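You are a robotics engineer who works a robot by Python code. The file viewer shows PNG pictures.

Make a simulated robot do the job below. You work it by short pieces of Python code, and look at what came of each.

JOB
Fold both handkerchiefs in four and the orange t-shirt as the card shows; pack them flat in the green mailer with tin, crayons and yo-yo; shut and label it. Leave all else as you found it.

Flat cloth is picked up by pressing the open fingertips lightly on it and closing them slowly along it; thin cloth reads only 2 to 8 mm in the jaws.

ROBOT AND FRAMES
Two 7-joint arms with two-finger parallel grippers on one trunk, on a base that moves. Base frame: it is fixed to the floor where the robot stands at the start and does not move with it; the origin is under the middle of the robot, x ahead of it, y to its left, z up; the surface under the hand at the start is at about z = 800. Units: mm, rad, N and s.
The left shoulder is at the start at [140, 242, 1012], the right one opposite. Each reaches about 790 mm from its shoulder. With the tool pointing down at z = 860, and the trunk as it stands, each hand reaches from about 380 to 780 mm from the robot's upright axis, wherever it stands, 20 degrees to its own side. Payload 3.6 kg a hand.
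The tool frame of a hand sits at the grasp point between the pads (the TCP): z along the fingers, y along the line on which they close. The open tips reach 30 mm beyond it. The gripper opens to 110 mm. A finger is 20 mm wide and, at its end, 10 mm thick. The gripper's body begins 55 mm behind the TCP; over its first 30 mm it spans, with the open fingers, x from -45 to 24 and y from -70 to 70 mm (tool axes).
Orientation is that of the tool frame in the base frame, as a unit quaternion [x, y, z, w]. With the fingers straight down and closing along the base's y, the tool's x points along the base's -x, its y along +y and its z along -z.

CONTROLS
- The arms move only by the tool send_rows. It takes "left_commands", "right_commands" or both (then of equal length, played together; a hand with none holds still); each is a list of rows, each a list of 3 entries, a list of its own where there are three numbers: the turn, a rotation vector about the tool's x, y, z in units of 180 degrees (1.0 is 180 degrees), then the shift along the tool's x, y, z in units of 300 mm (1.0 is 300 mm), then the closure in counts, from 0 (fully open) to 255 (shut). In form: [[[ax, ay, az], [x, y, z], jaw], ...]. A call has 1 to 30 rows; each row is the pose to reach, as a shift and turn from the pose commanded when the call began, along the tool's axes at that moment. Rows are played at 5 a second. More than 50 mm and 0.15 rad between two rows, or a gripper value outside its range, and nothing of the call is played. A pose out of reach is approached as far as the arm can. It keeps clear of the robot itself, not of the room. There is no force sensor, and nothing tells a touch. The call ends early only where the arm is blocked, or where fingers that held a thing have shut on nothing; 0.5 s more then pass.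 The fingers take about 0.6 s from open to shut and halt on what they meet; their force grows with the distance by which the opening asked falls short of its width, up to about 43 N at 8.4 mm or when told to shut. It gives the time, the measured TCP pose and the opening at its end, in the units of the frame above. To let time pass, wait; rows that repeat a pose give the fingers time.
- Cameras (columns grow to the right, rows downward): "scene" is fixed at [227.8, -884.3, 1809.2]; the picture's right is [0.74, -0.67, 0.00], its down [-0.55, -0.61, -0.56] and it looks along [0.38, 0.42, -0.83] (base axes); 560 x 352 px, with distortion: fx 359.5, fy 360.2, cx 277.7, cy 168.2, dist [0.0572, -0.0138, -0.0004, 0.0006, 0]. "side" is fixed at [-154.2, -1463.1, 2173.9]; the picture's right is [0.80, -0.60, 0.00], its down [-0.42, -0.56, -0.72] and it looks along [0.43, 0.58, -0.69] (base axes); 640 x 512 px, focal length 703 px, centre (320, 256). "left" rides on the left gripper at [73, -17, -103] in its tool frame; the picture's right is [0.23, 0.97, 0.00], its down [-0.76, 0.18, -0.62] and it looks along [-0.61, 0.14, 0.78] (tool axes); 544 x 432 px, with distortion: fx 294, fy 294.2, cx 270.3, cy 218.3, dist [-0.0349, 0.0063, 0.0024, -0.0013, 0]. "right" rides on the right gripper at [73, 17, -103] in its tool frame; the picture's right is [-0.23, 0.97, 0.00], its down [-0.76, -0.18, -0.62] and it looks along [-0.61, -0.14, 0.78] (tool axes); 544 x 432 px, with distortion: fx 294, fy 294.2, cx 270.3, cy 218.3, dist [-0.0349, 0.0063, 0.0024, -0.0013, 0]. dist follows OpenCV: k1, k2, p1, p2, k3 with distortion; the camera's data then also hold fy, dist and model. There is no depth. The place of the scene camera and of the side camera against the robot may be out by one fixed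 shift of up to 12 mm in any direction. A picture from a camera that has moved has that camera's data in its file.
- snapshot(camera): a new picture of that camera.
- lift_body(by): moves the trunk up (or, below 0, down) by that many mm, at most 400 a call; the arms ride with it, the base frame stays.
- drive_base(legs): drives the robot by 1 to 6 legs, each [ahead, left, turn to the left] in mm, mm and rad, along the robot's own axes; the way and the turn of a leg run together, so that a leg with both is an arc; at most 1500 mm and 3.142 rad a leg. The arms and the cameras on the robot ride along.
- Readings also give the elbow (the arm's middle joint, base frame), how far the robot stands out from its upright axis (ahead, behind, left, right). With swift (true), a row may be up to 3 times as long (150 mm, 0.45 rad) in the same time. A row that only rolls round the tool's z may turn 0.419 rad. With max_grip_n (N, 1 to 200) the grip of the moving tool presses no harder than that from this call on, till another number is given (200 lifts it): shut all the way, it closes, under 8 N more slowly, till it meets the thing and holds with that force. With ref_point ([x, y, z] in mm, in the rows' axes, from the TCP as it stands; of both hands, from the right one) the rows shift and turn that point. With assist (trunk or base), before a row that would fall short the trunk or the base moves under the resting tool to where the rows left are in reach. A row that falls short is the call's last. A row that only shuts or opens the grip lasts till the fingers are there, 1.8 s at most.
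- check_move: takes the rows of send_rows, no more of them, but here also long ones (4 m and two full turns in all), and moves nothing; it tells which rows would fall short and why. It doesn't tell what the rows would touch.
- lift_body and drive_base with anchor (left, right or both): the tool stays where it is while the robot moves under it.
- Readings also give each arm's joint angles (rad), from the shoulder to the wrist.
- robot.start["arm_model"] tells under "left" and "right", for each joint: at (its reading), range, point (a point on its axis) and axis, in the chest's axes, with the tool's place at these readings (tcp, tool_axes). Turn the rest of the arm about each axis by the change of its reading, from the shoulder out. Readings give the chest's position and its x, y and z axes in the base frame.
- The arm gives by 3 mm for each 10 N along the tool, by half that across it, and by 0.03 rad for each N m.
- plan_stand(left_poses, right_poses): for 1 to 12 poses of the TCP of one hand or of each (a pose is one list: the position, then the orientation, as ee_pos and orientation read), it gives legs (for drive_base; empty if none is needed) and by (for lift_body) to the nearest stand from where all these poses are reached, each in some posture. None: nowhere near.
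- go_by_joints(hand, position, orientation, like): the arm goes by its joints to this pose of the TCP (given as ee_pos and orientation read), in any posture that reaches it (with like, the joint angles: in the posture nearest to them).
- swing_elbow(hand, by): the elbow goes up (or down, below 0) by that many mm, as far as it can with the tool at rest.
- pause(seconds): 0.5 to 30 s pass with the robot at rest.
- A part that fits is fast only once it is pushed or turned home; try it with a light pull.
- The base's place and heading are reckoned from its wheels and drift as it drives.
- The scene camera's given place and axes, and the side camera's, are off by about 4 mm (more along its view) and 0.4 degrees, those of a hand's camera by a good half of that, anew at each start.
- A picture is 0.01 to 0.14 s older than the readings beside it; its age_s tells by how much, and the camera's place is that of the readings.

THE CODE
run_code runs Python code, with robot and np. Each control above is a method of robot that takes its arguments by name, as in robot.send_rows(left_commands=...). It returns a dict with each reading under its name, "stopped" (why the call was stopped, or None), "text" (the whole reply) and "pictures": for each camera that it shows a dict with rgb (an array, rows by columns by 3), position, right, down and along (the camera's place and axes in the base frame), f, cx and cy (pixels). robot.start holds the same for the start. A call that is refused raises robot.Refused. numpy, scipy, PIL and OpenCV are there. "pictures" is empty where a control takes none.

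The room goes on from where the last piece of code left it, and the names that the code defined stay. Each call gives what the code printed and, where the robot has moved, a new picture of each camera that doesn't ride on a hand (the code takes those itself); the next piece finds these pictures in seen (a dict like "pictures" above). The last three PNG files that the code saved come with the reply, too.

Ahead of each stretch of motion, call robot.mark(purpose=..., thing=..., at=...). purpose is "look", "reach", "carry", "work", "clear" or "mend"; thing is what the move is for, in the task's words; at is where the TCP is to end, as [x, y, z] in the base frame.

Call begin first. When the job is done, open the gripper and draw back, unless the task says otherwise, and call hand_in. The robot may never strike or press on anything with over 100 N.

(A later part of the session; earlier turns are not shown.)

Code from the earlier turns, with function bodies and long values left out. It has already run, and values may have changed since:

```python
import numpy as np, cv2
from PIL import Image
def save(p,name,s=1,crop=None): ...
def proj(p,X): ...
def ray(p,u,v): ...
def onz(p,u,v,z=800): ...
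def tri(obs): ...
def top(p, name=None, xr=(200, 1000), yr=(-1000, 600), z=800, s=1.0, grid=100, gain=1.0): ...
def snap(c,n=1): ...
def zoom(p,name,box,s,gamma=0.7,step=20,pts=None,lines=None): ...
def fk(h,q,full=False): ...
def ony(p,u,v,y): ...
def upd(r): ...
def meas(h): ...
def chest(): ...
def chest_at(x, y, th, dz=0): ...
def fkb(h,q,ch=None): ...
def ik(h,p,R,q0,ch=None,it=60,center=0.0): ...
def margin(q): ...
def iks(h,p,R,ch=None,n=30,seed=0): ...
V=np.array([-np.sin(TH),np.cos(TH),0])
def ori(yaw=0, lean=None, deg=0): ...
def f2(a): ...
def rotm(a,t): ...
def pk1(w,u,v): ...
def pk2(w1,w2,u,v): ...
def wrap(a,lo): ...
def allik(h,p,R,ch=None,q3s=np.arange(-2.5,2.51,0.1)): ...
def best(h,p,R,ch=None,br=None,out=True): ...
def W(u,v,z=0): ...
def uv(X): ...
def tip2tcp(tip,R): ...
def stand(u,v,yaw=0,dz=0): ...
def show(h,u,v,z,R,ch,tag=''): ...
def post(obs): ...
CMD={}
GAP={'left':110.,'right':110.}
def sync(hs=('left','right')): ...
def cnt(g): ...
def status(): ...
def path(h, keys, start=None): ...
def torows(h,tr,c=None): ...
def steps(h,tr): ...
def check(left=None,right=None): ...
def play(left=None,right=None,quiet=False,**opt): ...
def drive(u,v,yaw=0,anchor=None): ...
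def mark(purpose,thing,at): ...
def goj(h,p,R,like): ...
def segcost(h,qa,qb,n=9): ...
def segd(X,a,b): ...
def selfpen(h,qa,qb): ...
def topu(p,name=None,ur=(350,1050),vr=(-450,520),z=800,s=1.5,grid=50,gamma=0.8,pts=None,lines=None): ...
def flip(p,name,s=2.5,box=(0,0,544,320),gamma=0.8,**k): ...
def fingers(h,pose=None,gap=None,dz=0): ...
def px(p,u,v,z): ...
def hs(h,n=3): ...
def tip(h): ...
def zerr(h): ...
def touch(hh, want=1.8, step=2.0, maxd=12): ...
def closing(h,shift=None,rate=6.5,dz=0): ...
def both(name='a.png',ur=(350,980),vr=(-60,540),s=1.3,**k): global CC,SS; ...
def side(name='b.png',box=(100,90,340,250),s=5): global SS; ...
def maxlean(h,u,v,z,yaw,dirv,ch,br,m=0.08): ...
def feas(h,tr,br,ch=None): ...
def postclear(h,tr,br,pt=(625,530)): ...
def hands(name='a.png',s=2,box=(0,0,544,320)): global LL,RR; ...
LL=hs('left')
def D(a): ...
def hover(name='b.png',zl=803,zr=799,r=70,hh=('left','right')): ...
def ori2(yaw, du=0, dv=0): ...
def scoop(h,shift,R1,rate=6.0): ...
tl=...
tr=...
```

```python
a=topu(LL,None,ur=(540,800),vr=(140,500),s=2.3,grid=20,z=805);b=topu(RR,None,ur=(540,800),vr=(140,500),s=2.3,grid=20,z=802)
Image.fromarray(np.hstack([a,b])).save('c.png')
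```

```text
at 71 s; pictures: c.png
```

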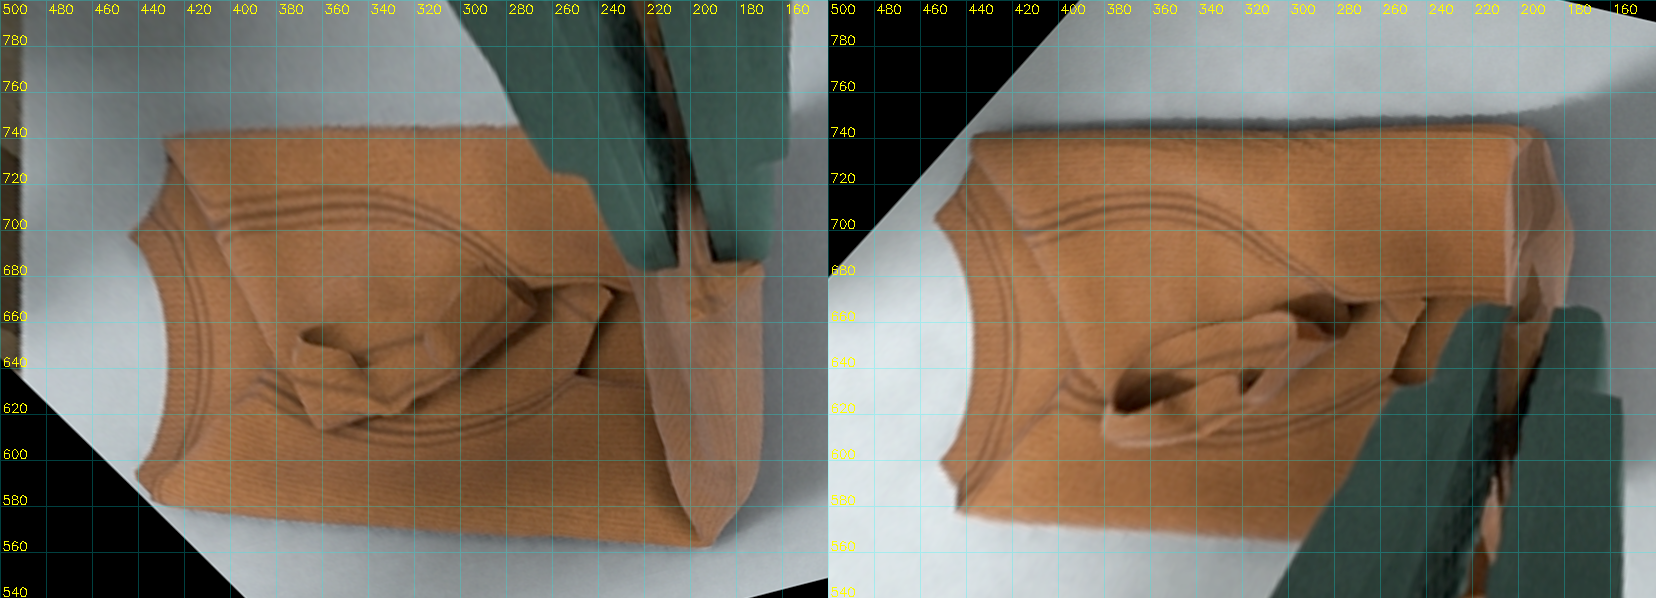

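```python
tl=path('left',[(W(593,262,958),ori2(0,-8,8),None,3),(W(594,333,918),ori2(0,-8,14),None,4),(W(595,372,870),ori2(0,-8,18),None,3),(W(595,384,838),ori2(0,-8,20),None,3)])
tr=path('right',[(W(732,267,954),ori2(-180,2,8),None,3),(W(732,341,914),ori2(-180,2,14),None,4),(W(732,381,866),ori2(-180,2,18),None,3),(W(732,393,834),ori2(-180,2,20),None,3)])
check(tl,tr)
mark('work','orange t-shirt',tl[-1][0])
play(tl,tr)
hands()
a=topu(LL,None,ur=(540,800),vr=(140,500),s=2.3,grid=20,z=812);b=topu(RR,None,ur=(540,800),vr=(140,500),s=2.3,grid=20,z=809)
Image.fromarray(np.hstack([a,b])).save('c.png'); side(box=(150,90,290,200),s=8);
```

```text
left 13 rows, max step [29.92, 0.03]
right 13 rows, max step [32.01, 0.03]
every row is in reach
l uv [590.3 394.5 865.7] tip [594.3 384.4 837.8] err [-0.6  0.4 -0.2] 0.005 gap 4.7 q [2.11, 0.56, -1.66, 2.15, 1.95, -1.35, 2.01] el [ 534.   746.4 1062. ]
r uv [733.1 403.6 862.3] tip [732.1 393.4 834.1] err [0.1 0.4 0.1] 0.003 gap 6.2 q [2.09, -0.37, -1.9, 0.57, -2.16, 2.26, 0.08] el [ 539.6  258.1 1049.1]
base [118.1 361.8] 0.1 chest [ 242.7  361.2 1016.6] t 74.2 stopped None
at 74 s; pictures: scene, side, a.png, c.png, b.png
```

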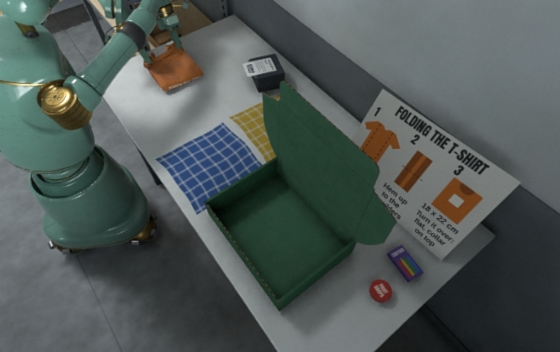

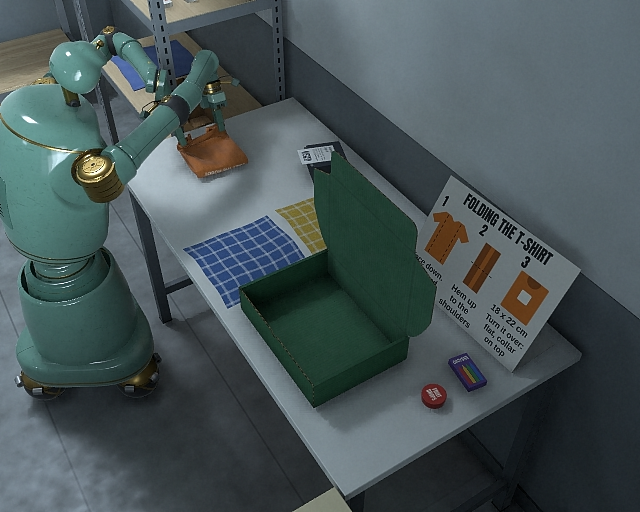

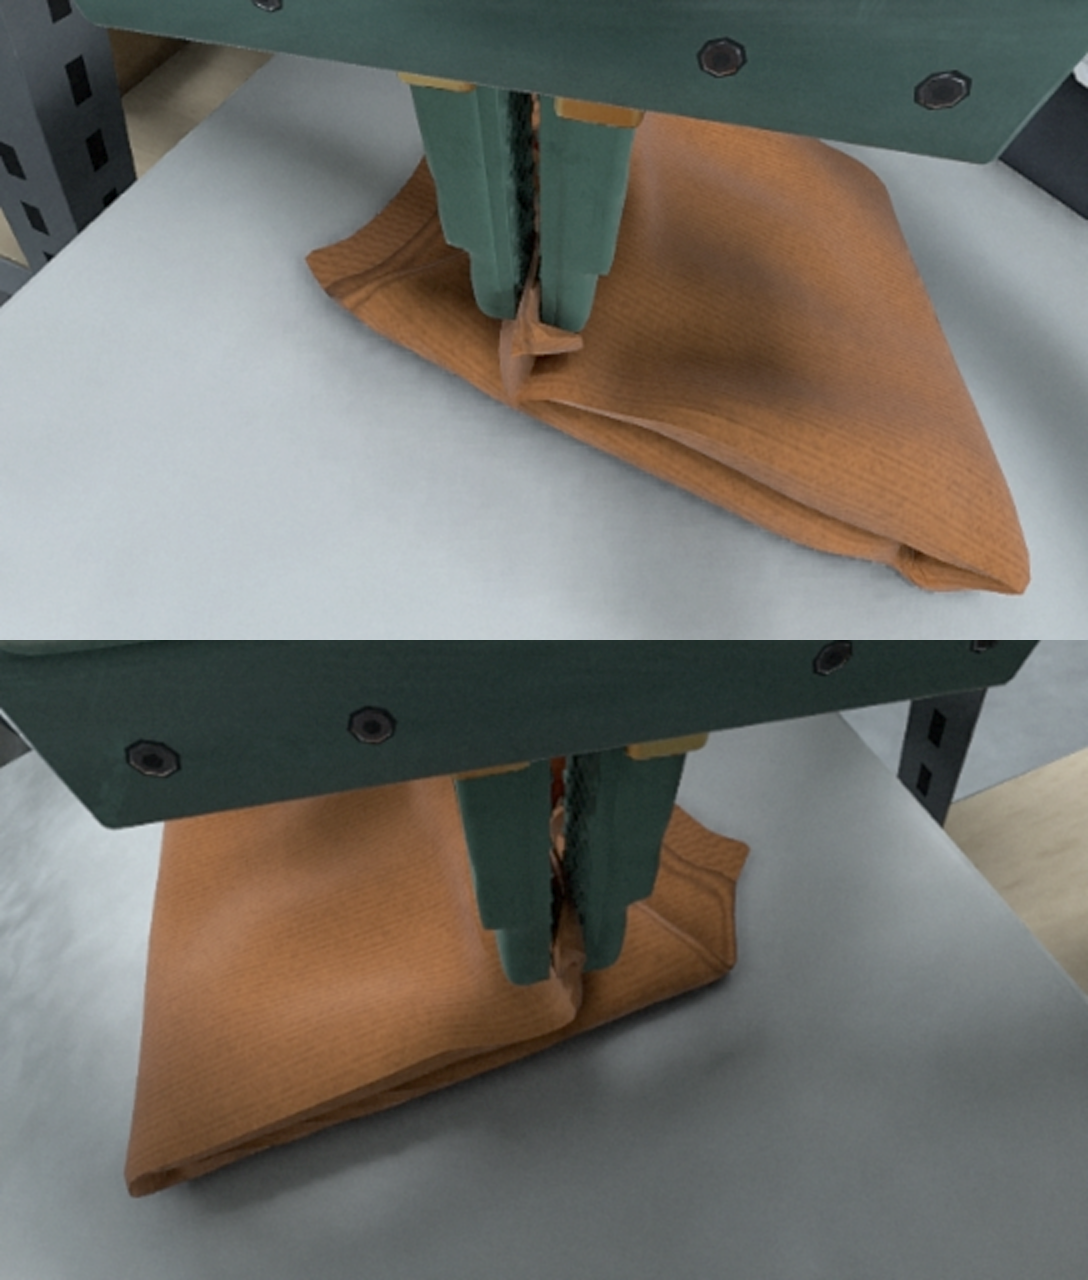

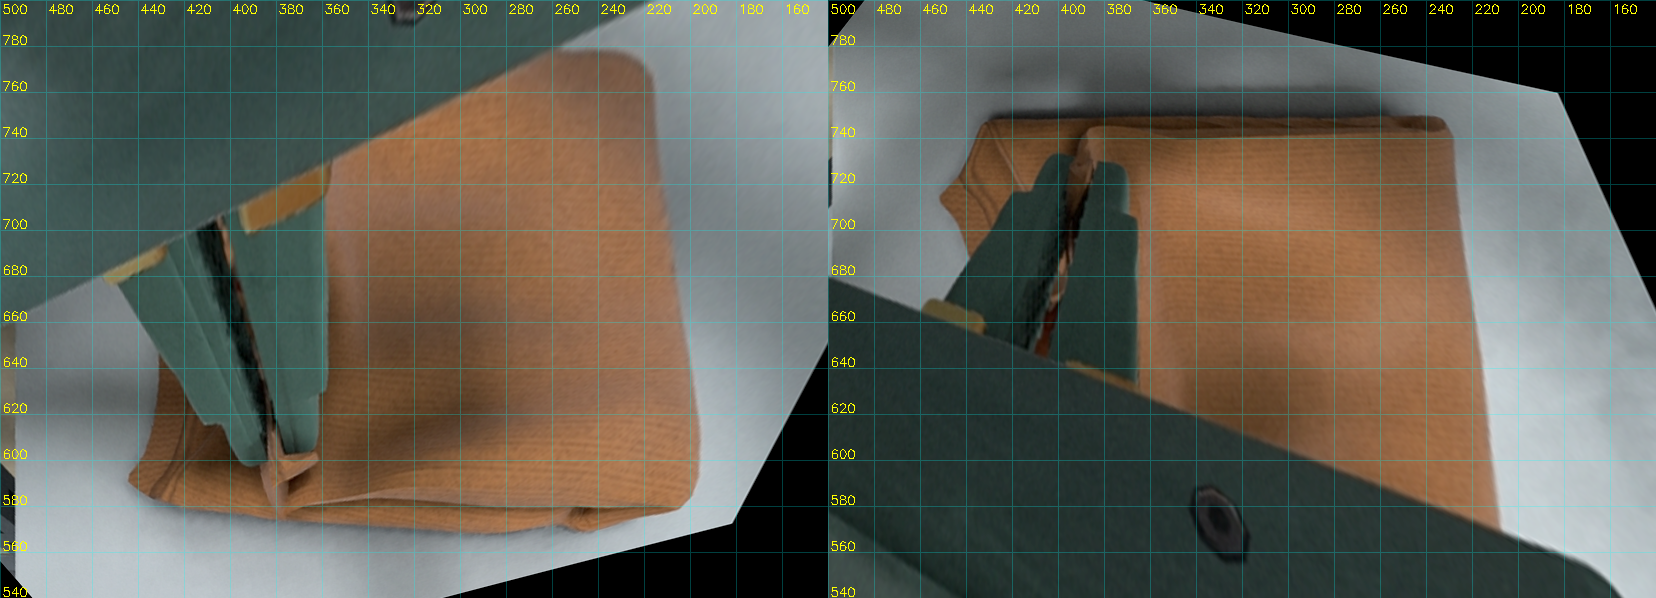

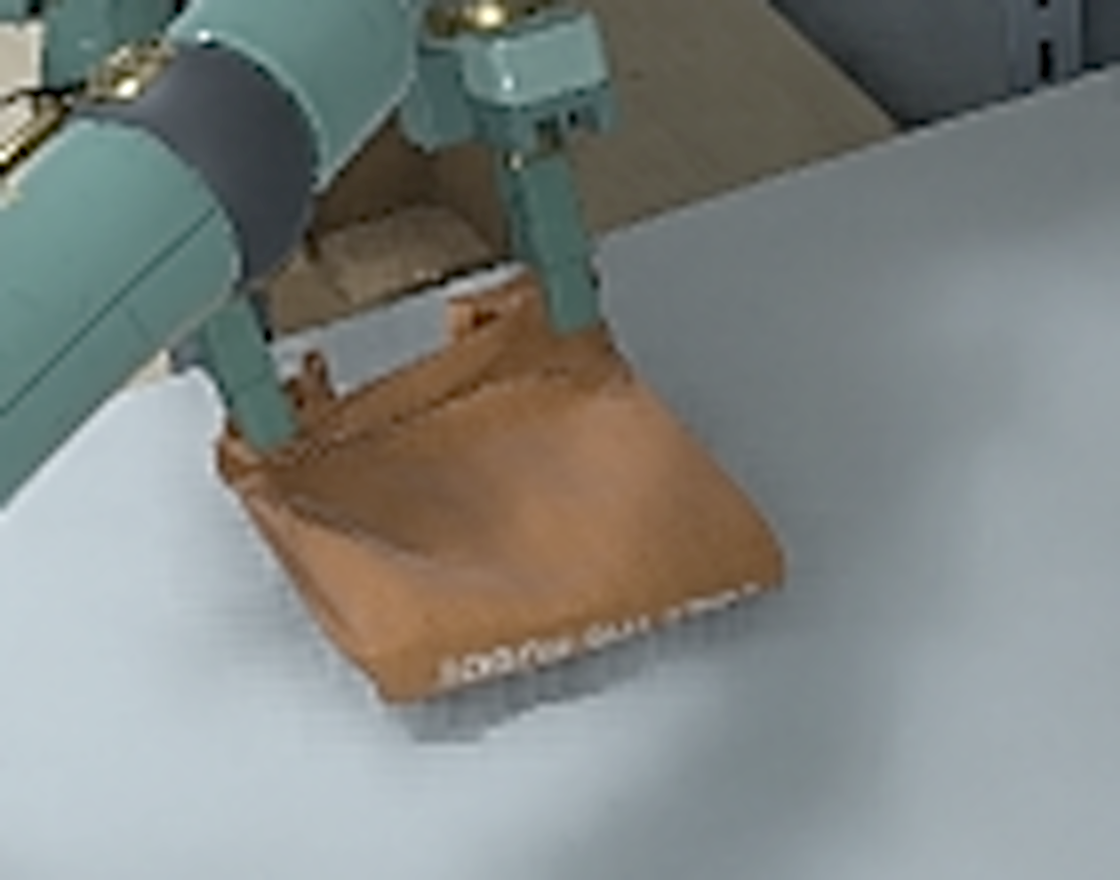

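```python
tl=path('left',[(W(596,398,830),None,None,2),(W(596,406,827),ori2(0,-7,16),21,2),(W(597,450,824),ori2(0,-5,3),21,4),(W(592,452,850),ori2(0,-5,0),21,2),(W(570,420,930),ori2(0,-8,0),40,4)])
tr=path('right',[(W(732,395,826),None,None,2),(W(732,403,823),ori2(-180,2,16),21,2),(W(732,448,820),ori2(-180,1,3),21,4),(W(732,450,846),ori2(-180,0,0),21,2),(W(735,400,926),ori2(-180,2,0),40,4)])
check(tl,tr)
mark('clear','orange t-shirt',tl[-1][0])
play(tl,tr)
hands()
a=topu(LL,None,ur=(540,800),vr=(140,500),s=2.3,grid=20,z=815);b=topu(RR,None,ur=(540,800),vr=(140,500),s=2.3,grid=20,z=812)
Image.fromarray(np.hstack([a,b])).save('c.png'); side(box=(150,90,290,200),s=8);
```

```text
left 14 rows, max step [27.75, 0.06]
right 14 rows, max step [30.82, 0.06]
every row is in reach
l uv [565.5 420.6 959.6] tip [569.7 420.5 929.9] err [-0.3  0.6 -0.1] 0.004 gap 39.7 q [2.5, 0.43, -1.7, 2.06, 2.49, -1.72, 2.1] el [ 506.9  708.  1172. ]
r uv [735.8 400.5 955.9] tip [734.7 400.4 925.9] err [-0.2  0.5 -0.1] 0.003 gap 40.3 q [2.19, -0.12, -1.58, 0.82, -2.07, 2.18, 0.2] el [ 554.9  185.1 1095. ]
base [118.  361.8] 0.1 chest [ 242.2  361.1 1017.6] t 77.4 stopped None
at 77 s; pictures: scene, side, a.png, c.png, b.png
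```

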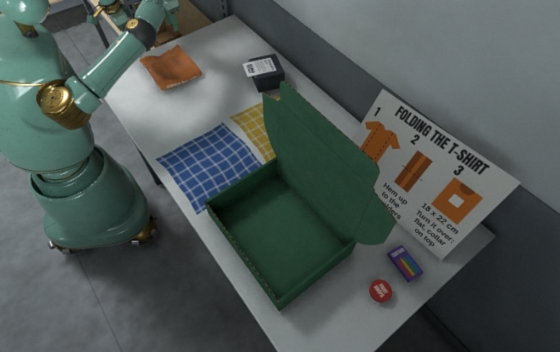

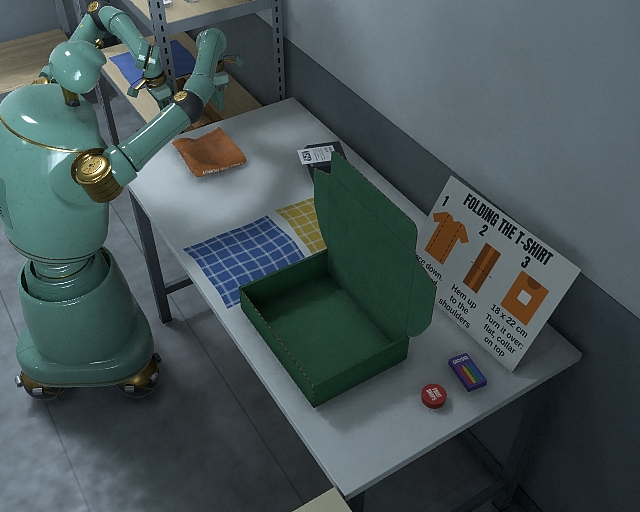

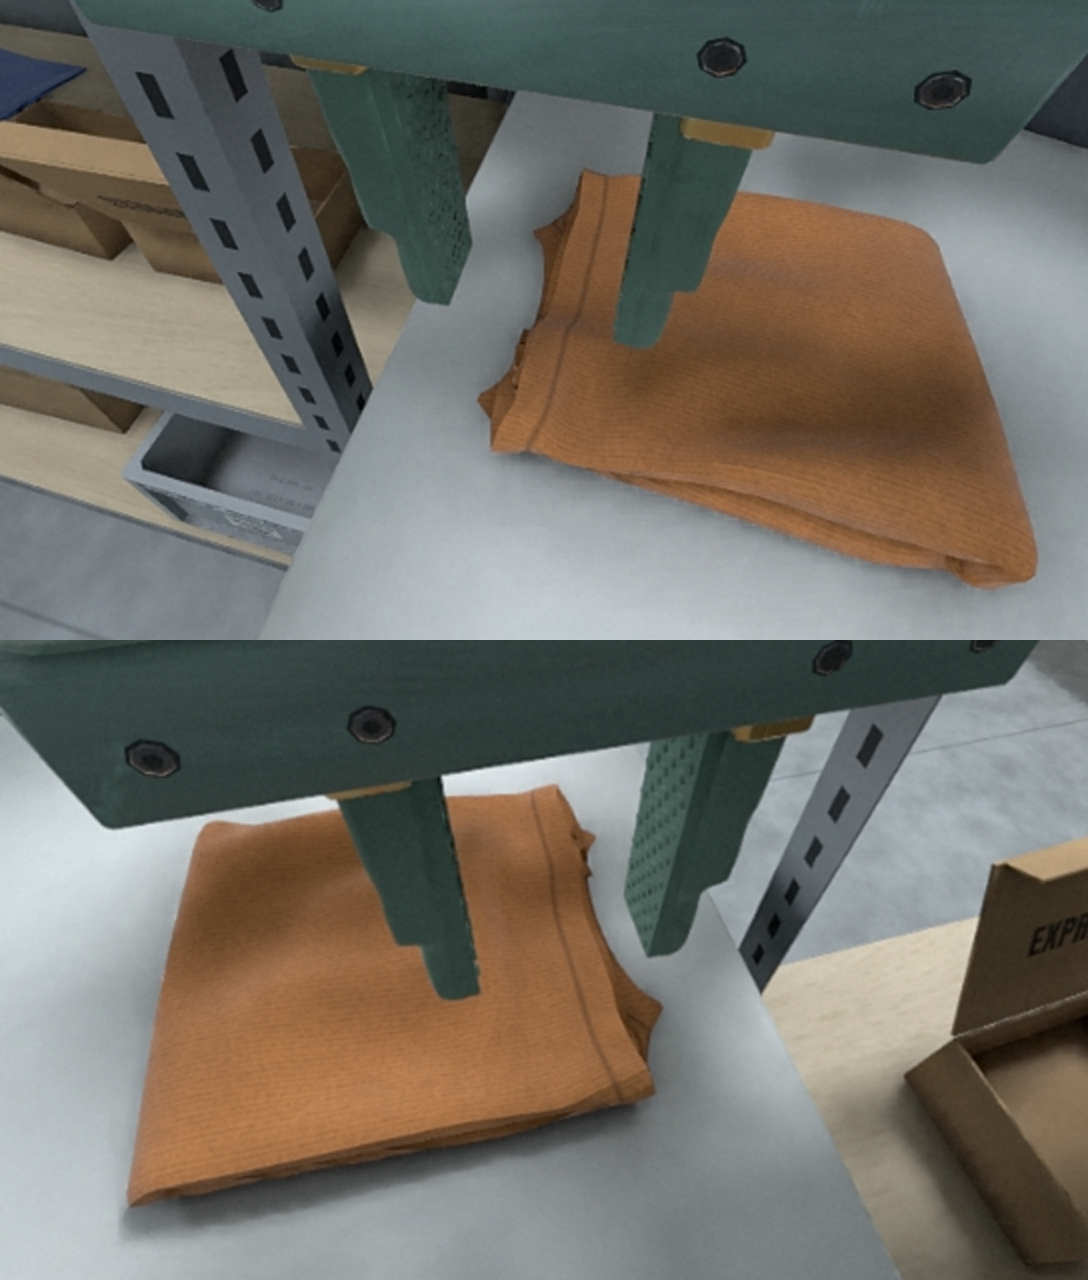

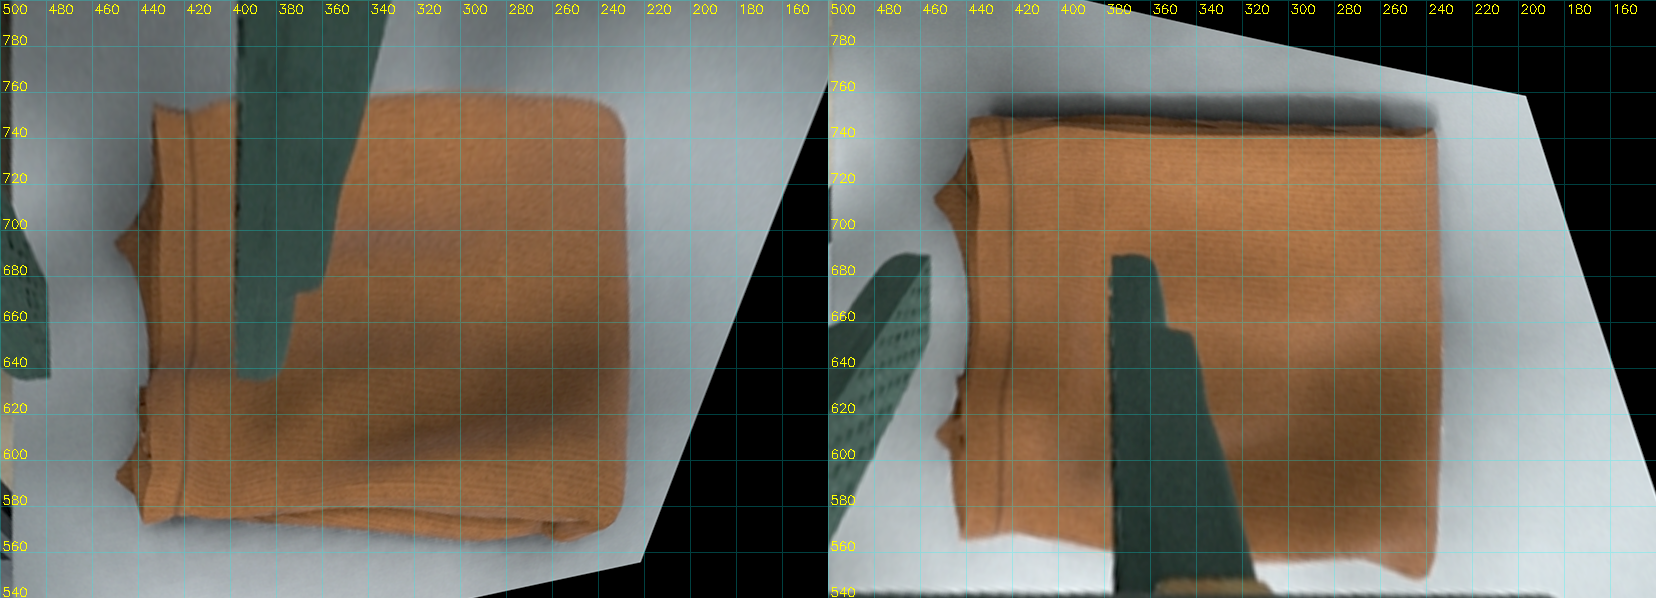

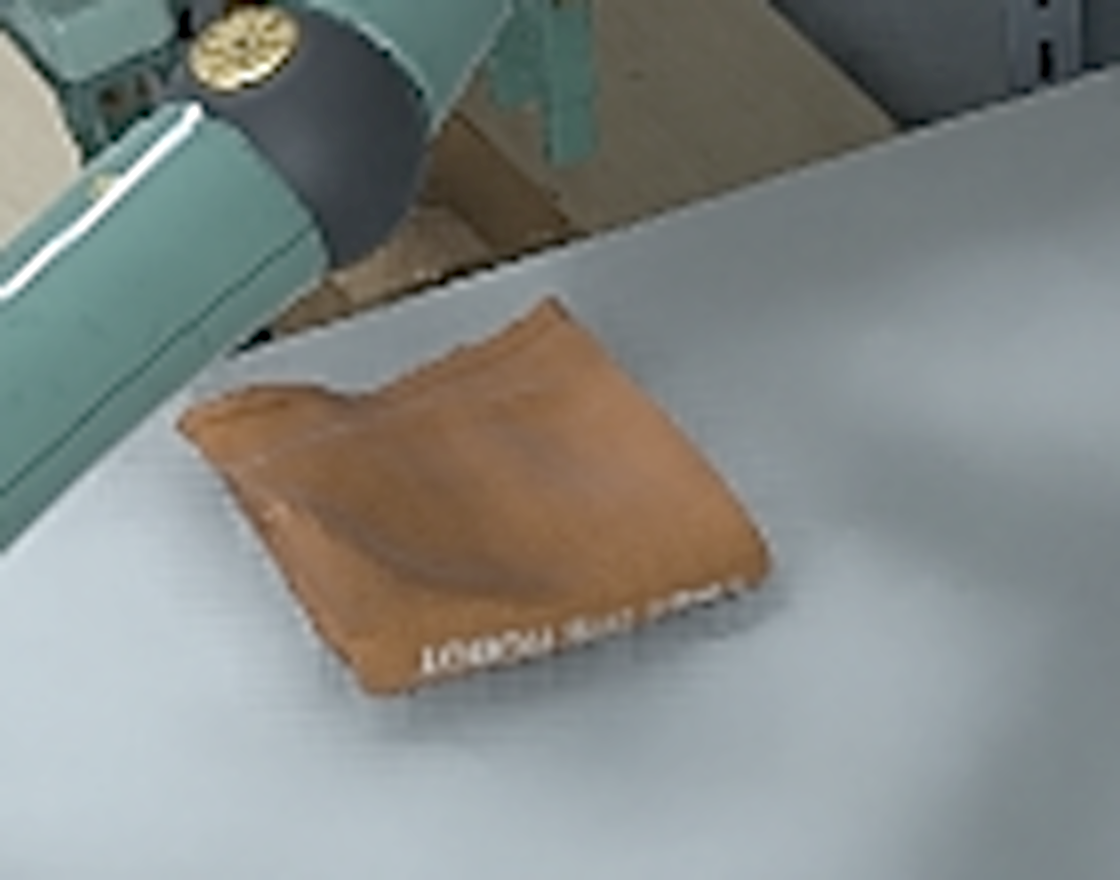

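```python
ch=stand(45,30)
for v,z,dv in ((-50,802,0),(80,935,5),(-80,815,-20),(-115,808,-3)):
    show('left',425,v,z,ori2(0,0,dv),ch); show('right',650,v,z,ori2(-180,0,dv),ch)
mark('reach','blue handkerchief',W(425,-55,832))
drive(45,30)
tl=path('left',[(W(425,-52,850),ori(0),30,7)]); tr=path('right',[(W(650,-50,846),ori(-180),30,7)])
check(tl,tr)
play(tl,tr)
hands(); hover(zl=801,zr=798)
```

```text
l  425 -50  | [2.0, -0.04, -1.6, 1.89, -2.08, 1.83, -1.8] el[497.0, 230.0, 1036.0] m0.36 | [2.0, -0.04, -1.6, 1.89, 2.22, -1.83, 2.5] el[497.0, 230.0, 1036.0] m0.36
r  650 -50  | [2.02, 0.34, -1.7, 1.44, -2.02, 1.8, 0.52] el[490.0, -290.0, 1041.0] m0.75 | [1.82, 0.34, -1.4, 1.44, 2.18, -2.1, -1.34] el[490.0, -289.0, 989.0] m0.68
l  425 80  | [2.59, 0.47, -1.7, 2.19, -1.43, 1.55, -1.97] el[417.0, 386.0, 1189.0] m0.32 | [2.48, 0.48, -1.6, 2.19, 2.61, -1.66, 2.18] el[432.0, 388.0, 1167.0] m0.25
r  650 80  | [2.23, -0.19, -1.6, 0.8, -2.14, 2.25, 0.19] el[474.0, -125.0, 1103.0] m0.21 | [2.23, -0.19, -1.6, 0.8, 2.61, -2.25, -1.34] el[474.0, -125.0, 1103.0] m0.21
l  425 -80  | [2.0, -0.37, -1.6, 1.45, -2.29, 2.37, -2.2] el[466.0, 131.0, 1033.0] m0.03 | [2.0, -0.37, -1.6, 1.45, 2.63, -2.37, 2.71] el[466.0, 131.0, 1033.0] m0.03
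r  650 -80  | [1.96, 0.63, -1.6, 1.57, -1.77, 1.53, 0.47] el[457.0, -371.0, 1022.0] m0.94 | [1.56, 0.53, -1.0, 1.57, 2.14, -2.04, -1.52] el[457.0, -349.0, 928.0] m0.72
l  425 -115  | [2.02, -0.28, -1.6, 1.58, -2.06, 1.9, -1.9] el[478.0, 158.0, 1042.0] m0.12 | [2.02, -0.28, -1.6, 1.58, 2.3, -1.9, 2.46] el[478.0, 158.0, 1042.0] m0.12
r  650 -115  | [2.04, 0.55, -1.7, 1.55, -1.98, 1.77, 0.44] el[467.0, -350.0, 1042.0] m0.87 | [1.77, 0.53, -1.3, 1.55, 2.2, -2.13, -1.42] el[469.0, -346.0, 977.0] m0.66
l uv [495.   87.5 959.6] tip [499.1  87.4 929.9] err [0. 0. 0.] 0.0 gap 39.7 q [2.5, 0.43, -1.7, 2.06, 2.48, -1.72, 2.1] el [ 436.1  374.6 1170.9]
r uv [665.   68.1 955.8] tip [663.9  68.  925.8] err [0. 0. 0.] 0.0 gap 40.3 q [2.19, -0.12, -1.58, 0.82, -2.07, 2.18, 0.2] el [ 484.6 -148.2 1094.9]
base [52.1 27.4] 0.4 chest [ 171.4   27.  1017.8] t 79.8 stopped None
left 7 rows, max step [25.04, 0.02]
right 7 rows, max step [20.48, 0.01]
every row is in reach
l uv [424.8 -53.1 880.2] tip [424.9 -53.1 850.2] err [-0.2 -1.1  0.2] 0.002 gap 29.8 q [2.36, -0.05, -1.72, 1.87, 2.4, -1.53, 2.28] el [ 470.3  223.7 1139.9]
r uv [650.1 -50.7 875.8] tip [650.1 -50.7 845.8] err [ 0.1 -0.7 -0.2] 0.001 gap 31.3 q [2.03, 0.35, -1.56, 1.44, -2.13, 2.0, 0.43] el [ 492.4 -293.3 1045.9]
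base [52.1 27.4] 0.4 chest [ 171.4   26.3 1017.8] t 82.3 stopped None
at 82 s; pictures: scene, side, a.png, b.png
```

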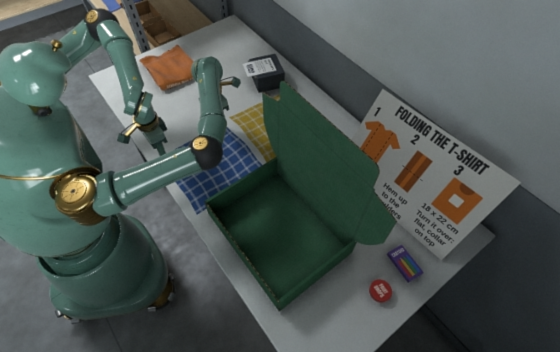

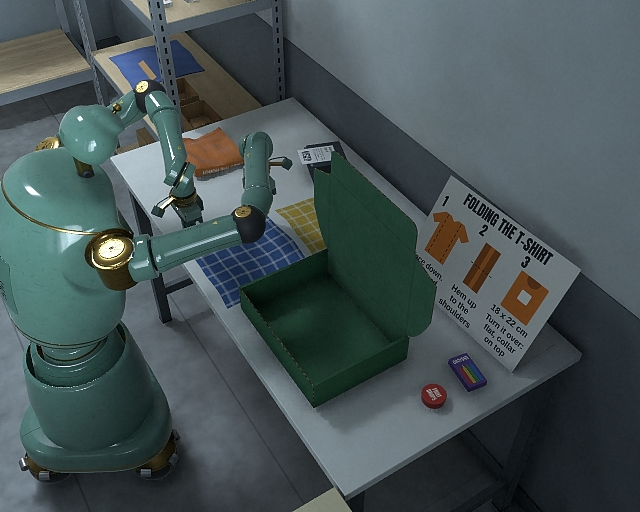

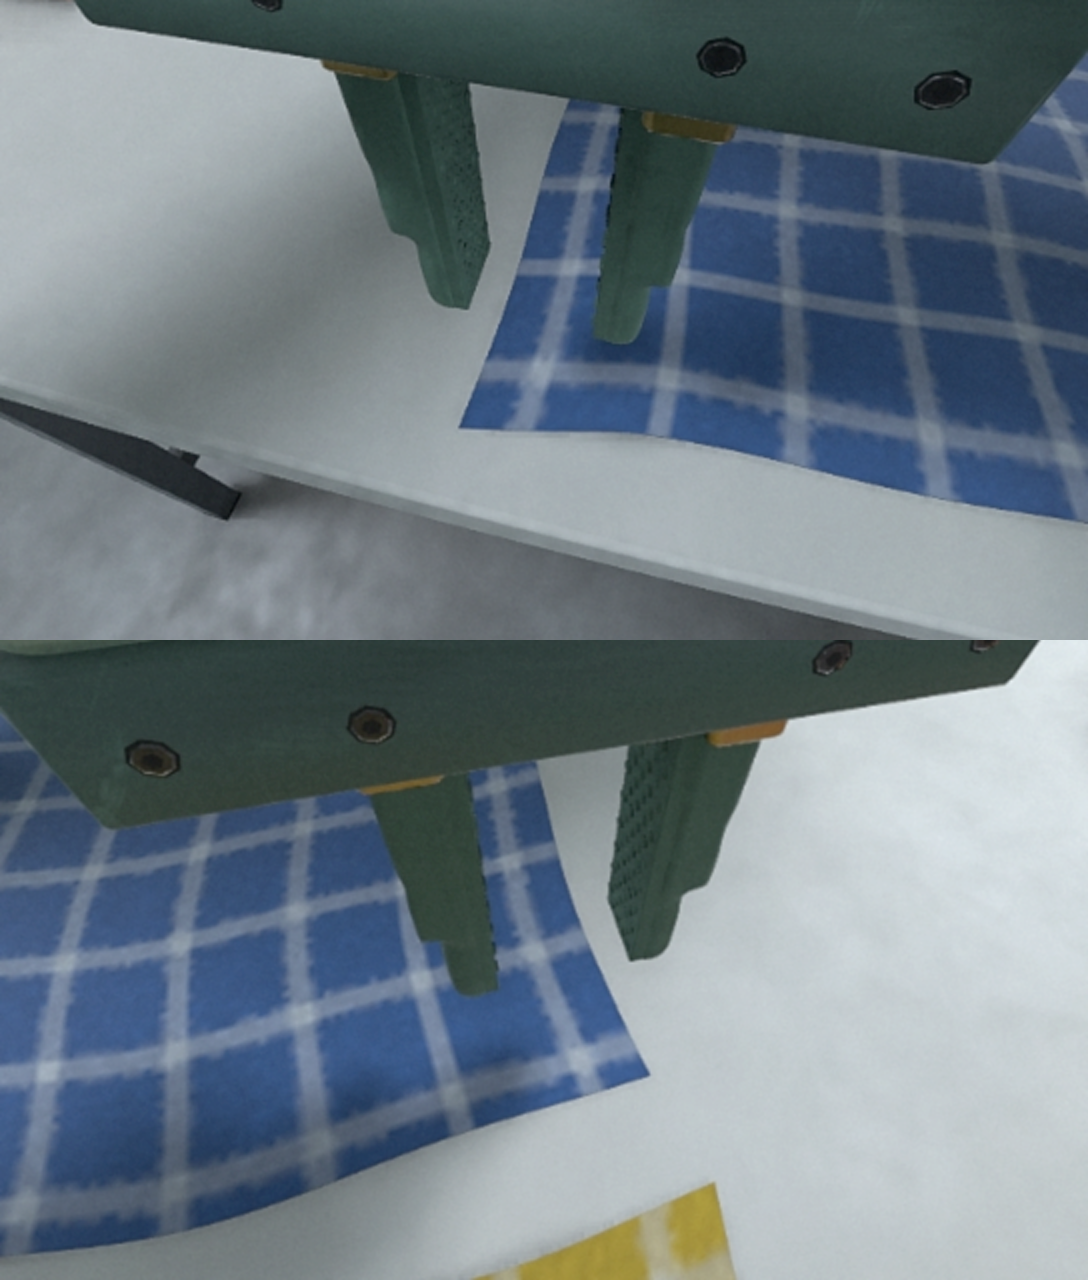

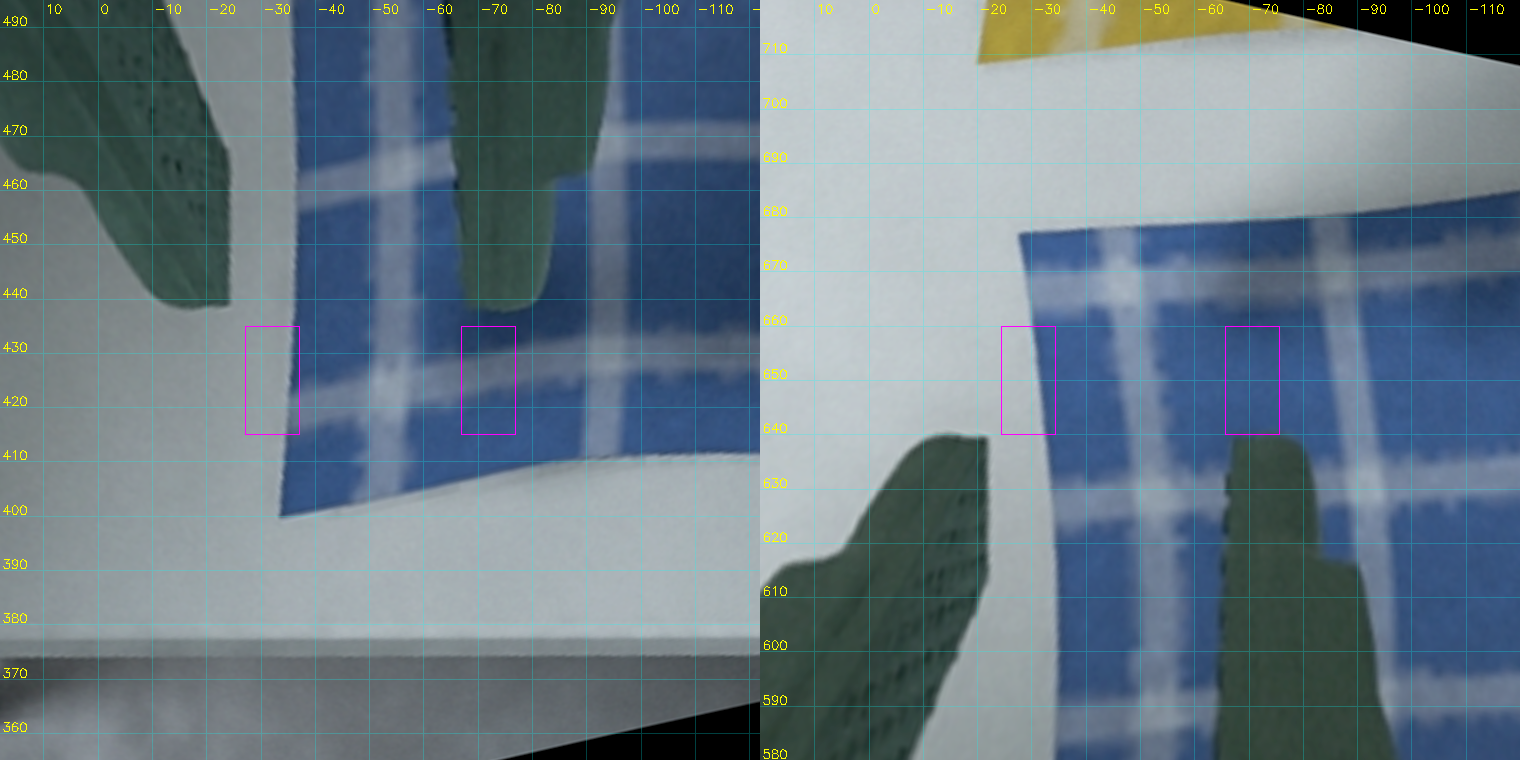

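```python
mark('reach','blue handkerchief',W(424,-57,830))
play(path('left',[(W(424,-56,799.5),None,None,4)]),path('right',[(W(658,-52,795.5),None,None,4)]),quiet=True)
print(zerr('left'),zerr('right'))
touch(['left','right'],want=1.8)
mark('work','blue handkerchief',CMD['left'][0])
play(closing('left',-V*10,rate=5.5),closing('right',-V*10,rate=5.5))
hands(s=3,box=(70,20,470,280))
```

```text
1.3 1.5
l uv [423.8 -66.7 832. ] tip [423.8 -66.7 802. ] err [-0.2 -0.7  2.5] 0.002 gap 8.4 q [2.26, -0.12, -1.8, 1.84, 2.28, -1.46, 2.29] el [ 478.   203.3 1110.9]
r uv [656.7 -62.  826.8] tip [656.7 -61.8 796.8] err [-1.3 -0.   1.3] 0.007 gap 1.6 q [1.93, 0.38, -1.58, 1.44, -2.16, 1.91, 0.45] el [ 492.1 -301.2 1016.2]
base [52.1 27.4] 0.4 chest [ 170.8   26.7 1017.7] t 85.1 stopped None
at 85 s; pictures: scene, side, a.png
```

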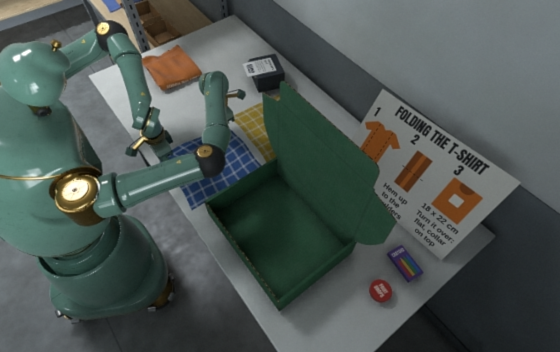

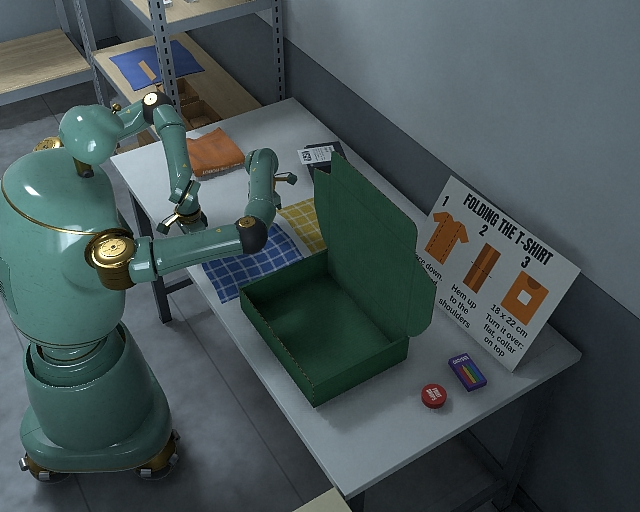

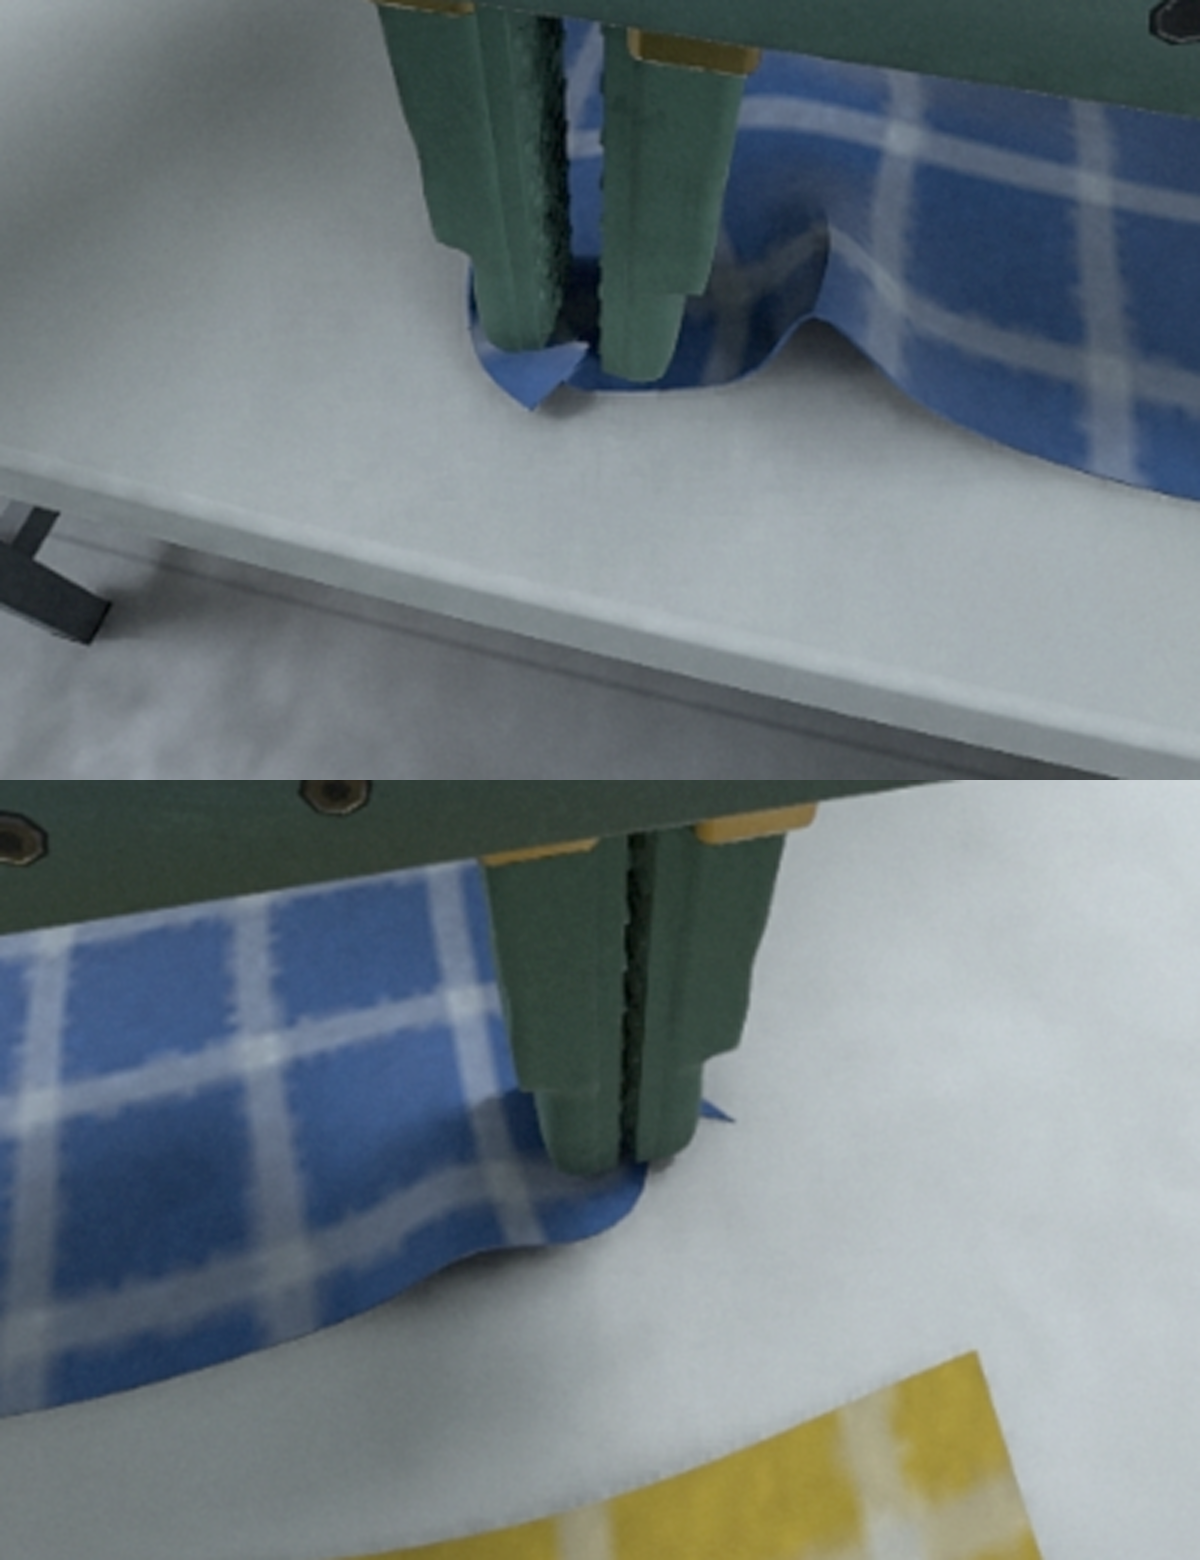

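```python
mark('work','blue handkerchief',W(424,-50,858))
play(path('left',[(W(424,-52,828),None,None,3)]),path('right',[(W(657,-47,824),None,None,3)]))
hands(s=3,box=(70,20,470,280)); side(box=(160,170,330,320),s=6);
```

```text
STOPPED clock: 86.4
left_ee_pos: [417.3, -90.0, 858.1]
left_orientation: [0.045, 0.999, 0.001, -0.001]
left_finger_gap: 0.0
left_joint angles: [2.325, -0.068, -1.759, 1.887, 2.342, -1.489, 2.285]
left_elbow: [491.9, 178.0, 1129.9]
right_ee_pos: [649.8, -105.0, 853.4]
right_orientation: [0.999, -0.042, 0.0, -0.002]
right_finger_gap: 1.6
right_joint angles: [1.986, 0.337, -1.573, 1.41, -2.143, 1.953, 0.44]
right_elbow: [468.0, -331.0, 1033.2]
left joints allow a turn about the tool's z of: [6.109, -1.396]
right joints allow a turn about the tool's z of: [2.967, -3.491]
trunk travel left (down, up): [-131.0, 632.0]
robot x, y, heading: [54.3, 22.8, -0.08]
stands out: [710.0, 290.0, 300.0, 380.0]
chest position: [173.3, 11.2, 1017.5]
chest axes: [[0.9381, -0.0767, -0.3377], [0.0816, 0.9967, 0.0003], [0.3366, -0.0278, 0.9412]]
stopped in row 3 (left hand): the held thing left the tool; the commanded pose is now the measured one
l uv [423.6 -53.3 858.1] tip [423.5 -53.2 828.1] err [0. 0. 0.] 0.0 gap 0.0 q [2.33, -0.07, -1.76, 1.89, 2.34, -1.49, 2.28] el [ 474.5  220.2 1129.9]
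r uv [656.5 -48.  853.4] tip [656.5 -47.8 823.4] err [0. 0. 0.] 0.0 gap 1.6 q [1.99, 0.34, -1.57, 1.41, -2.14, 1.95, 0.44] el [ 495.1 -289.  1033.2]
base [52.1 27.4] 0.4 chest [ 171.7   26.3 1017.5] t 86.4 stopped stopped in row 3 (left hand): the held thing left the tool; the commanded pose is now the measured one
at 87 s; pictures: scene, side, a.png, b.png
```

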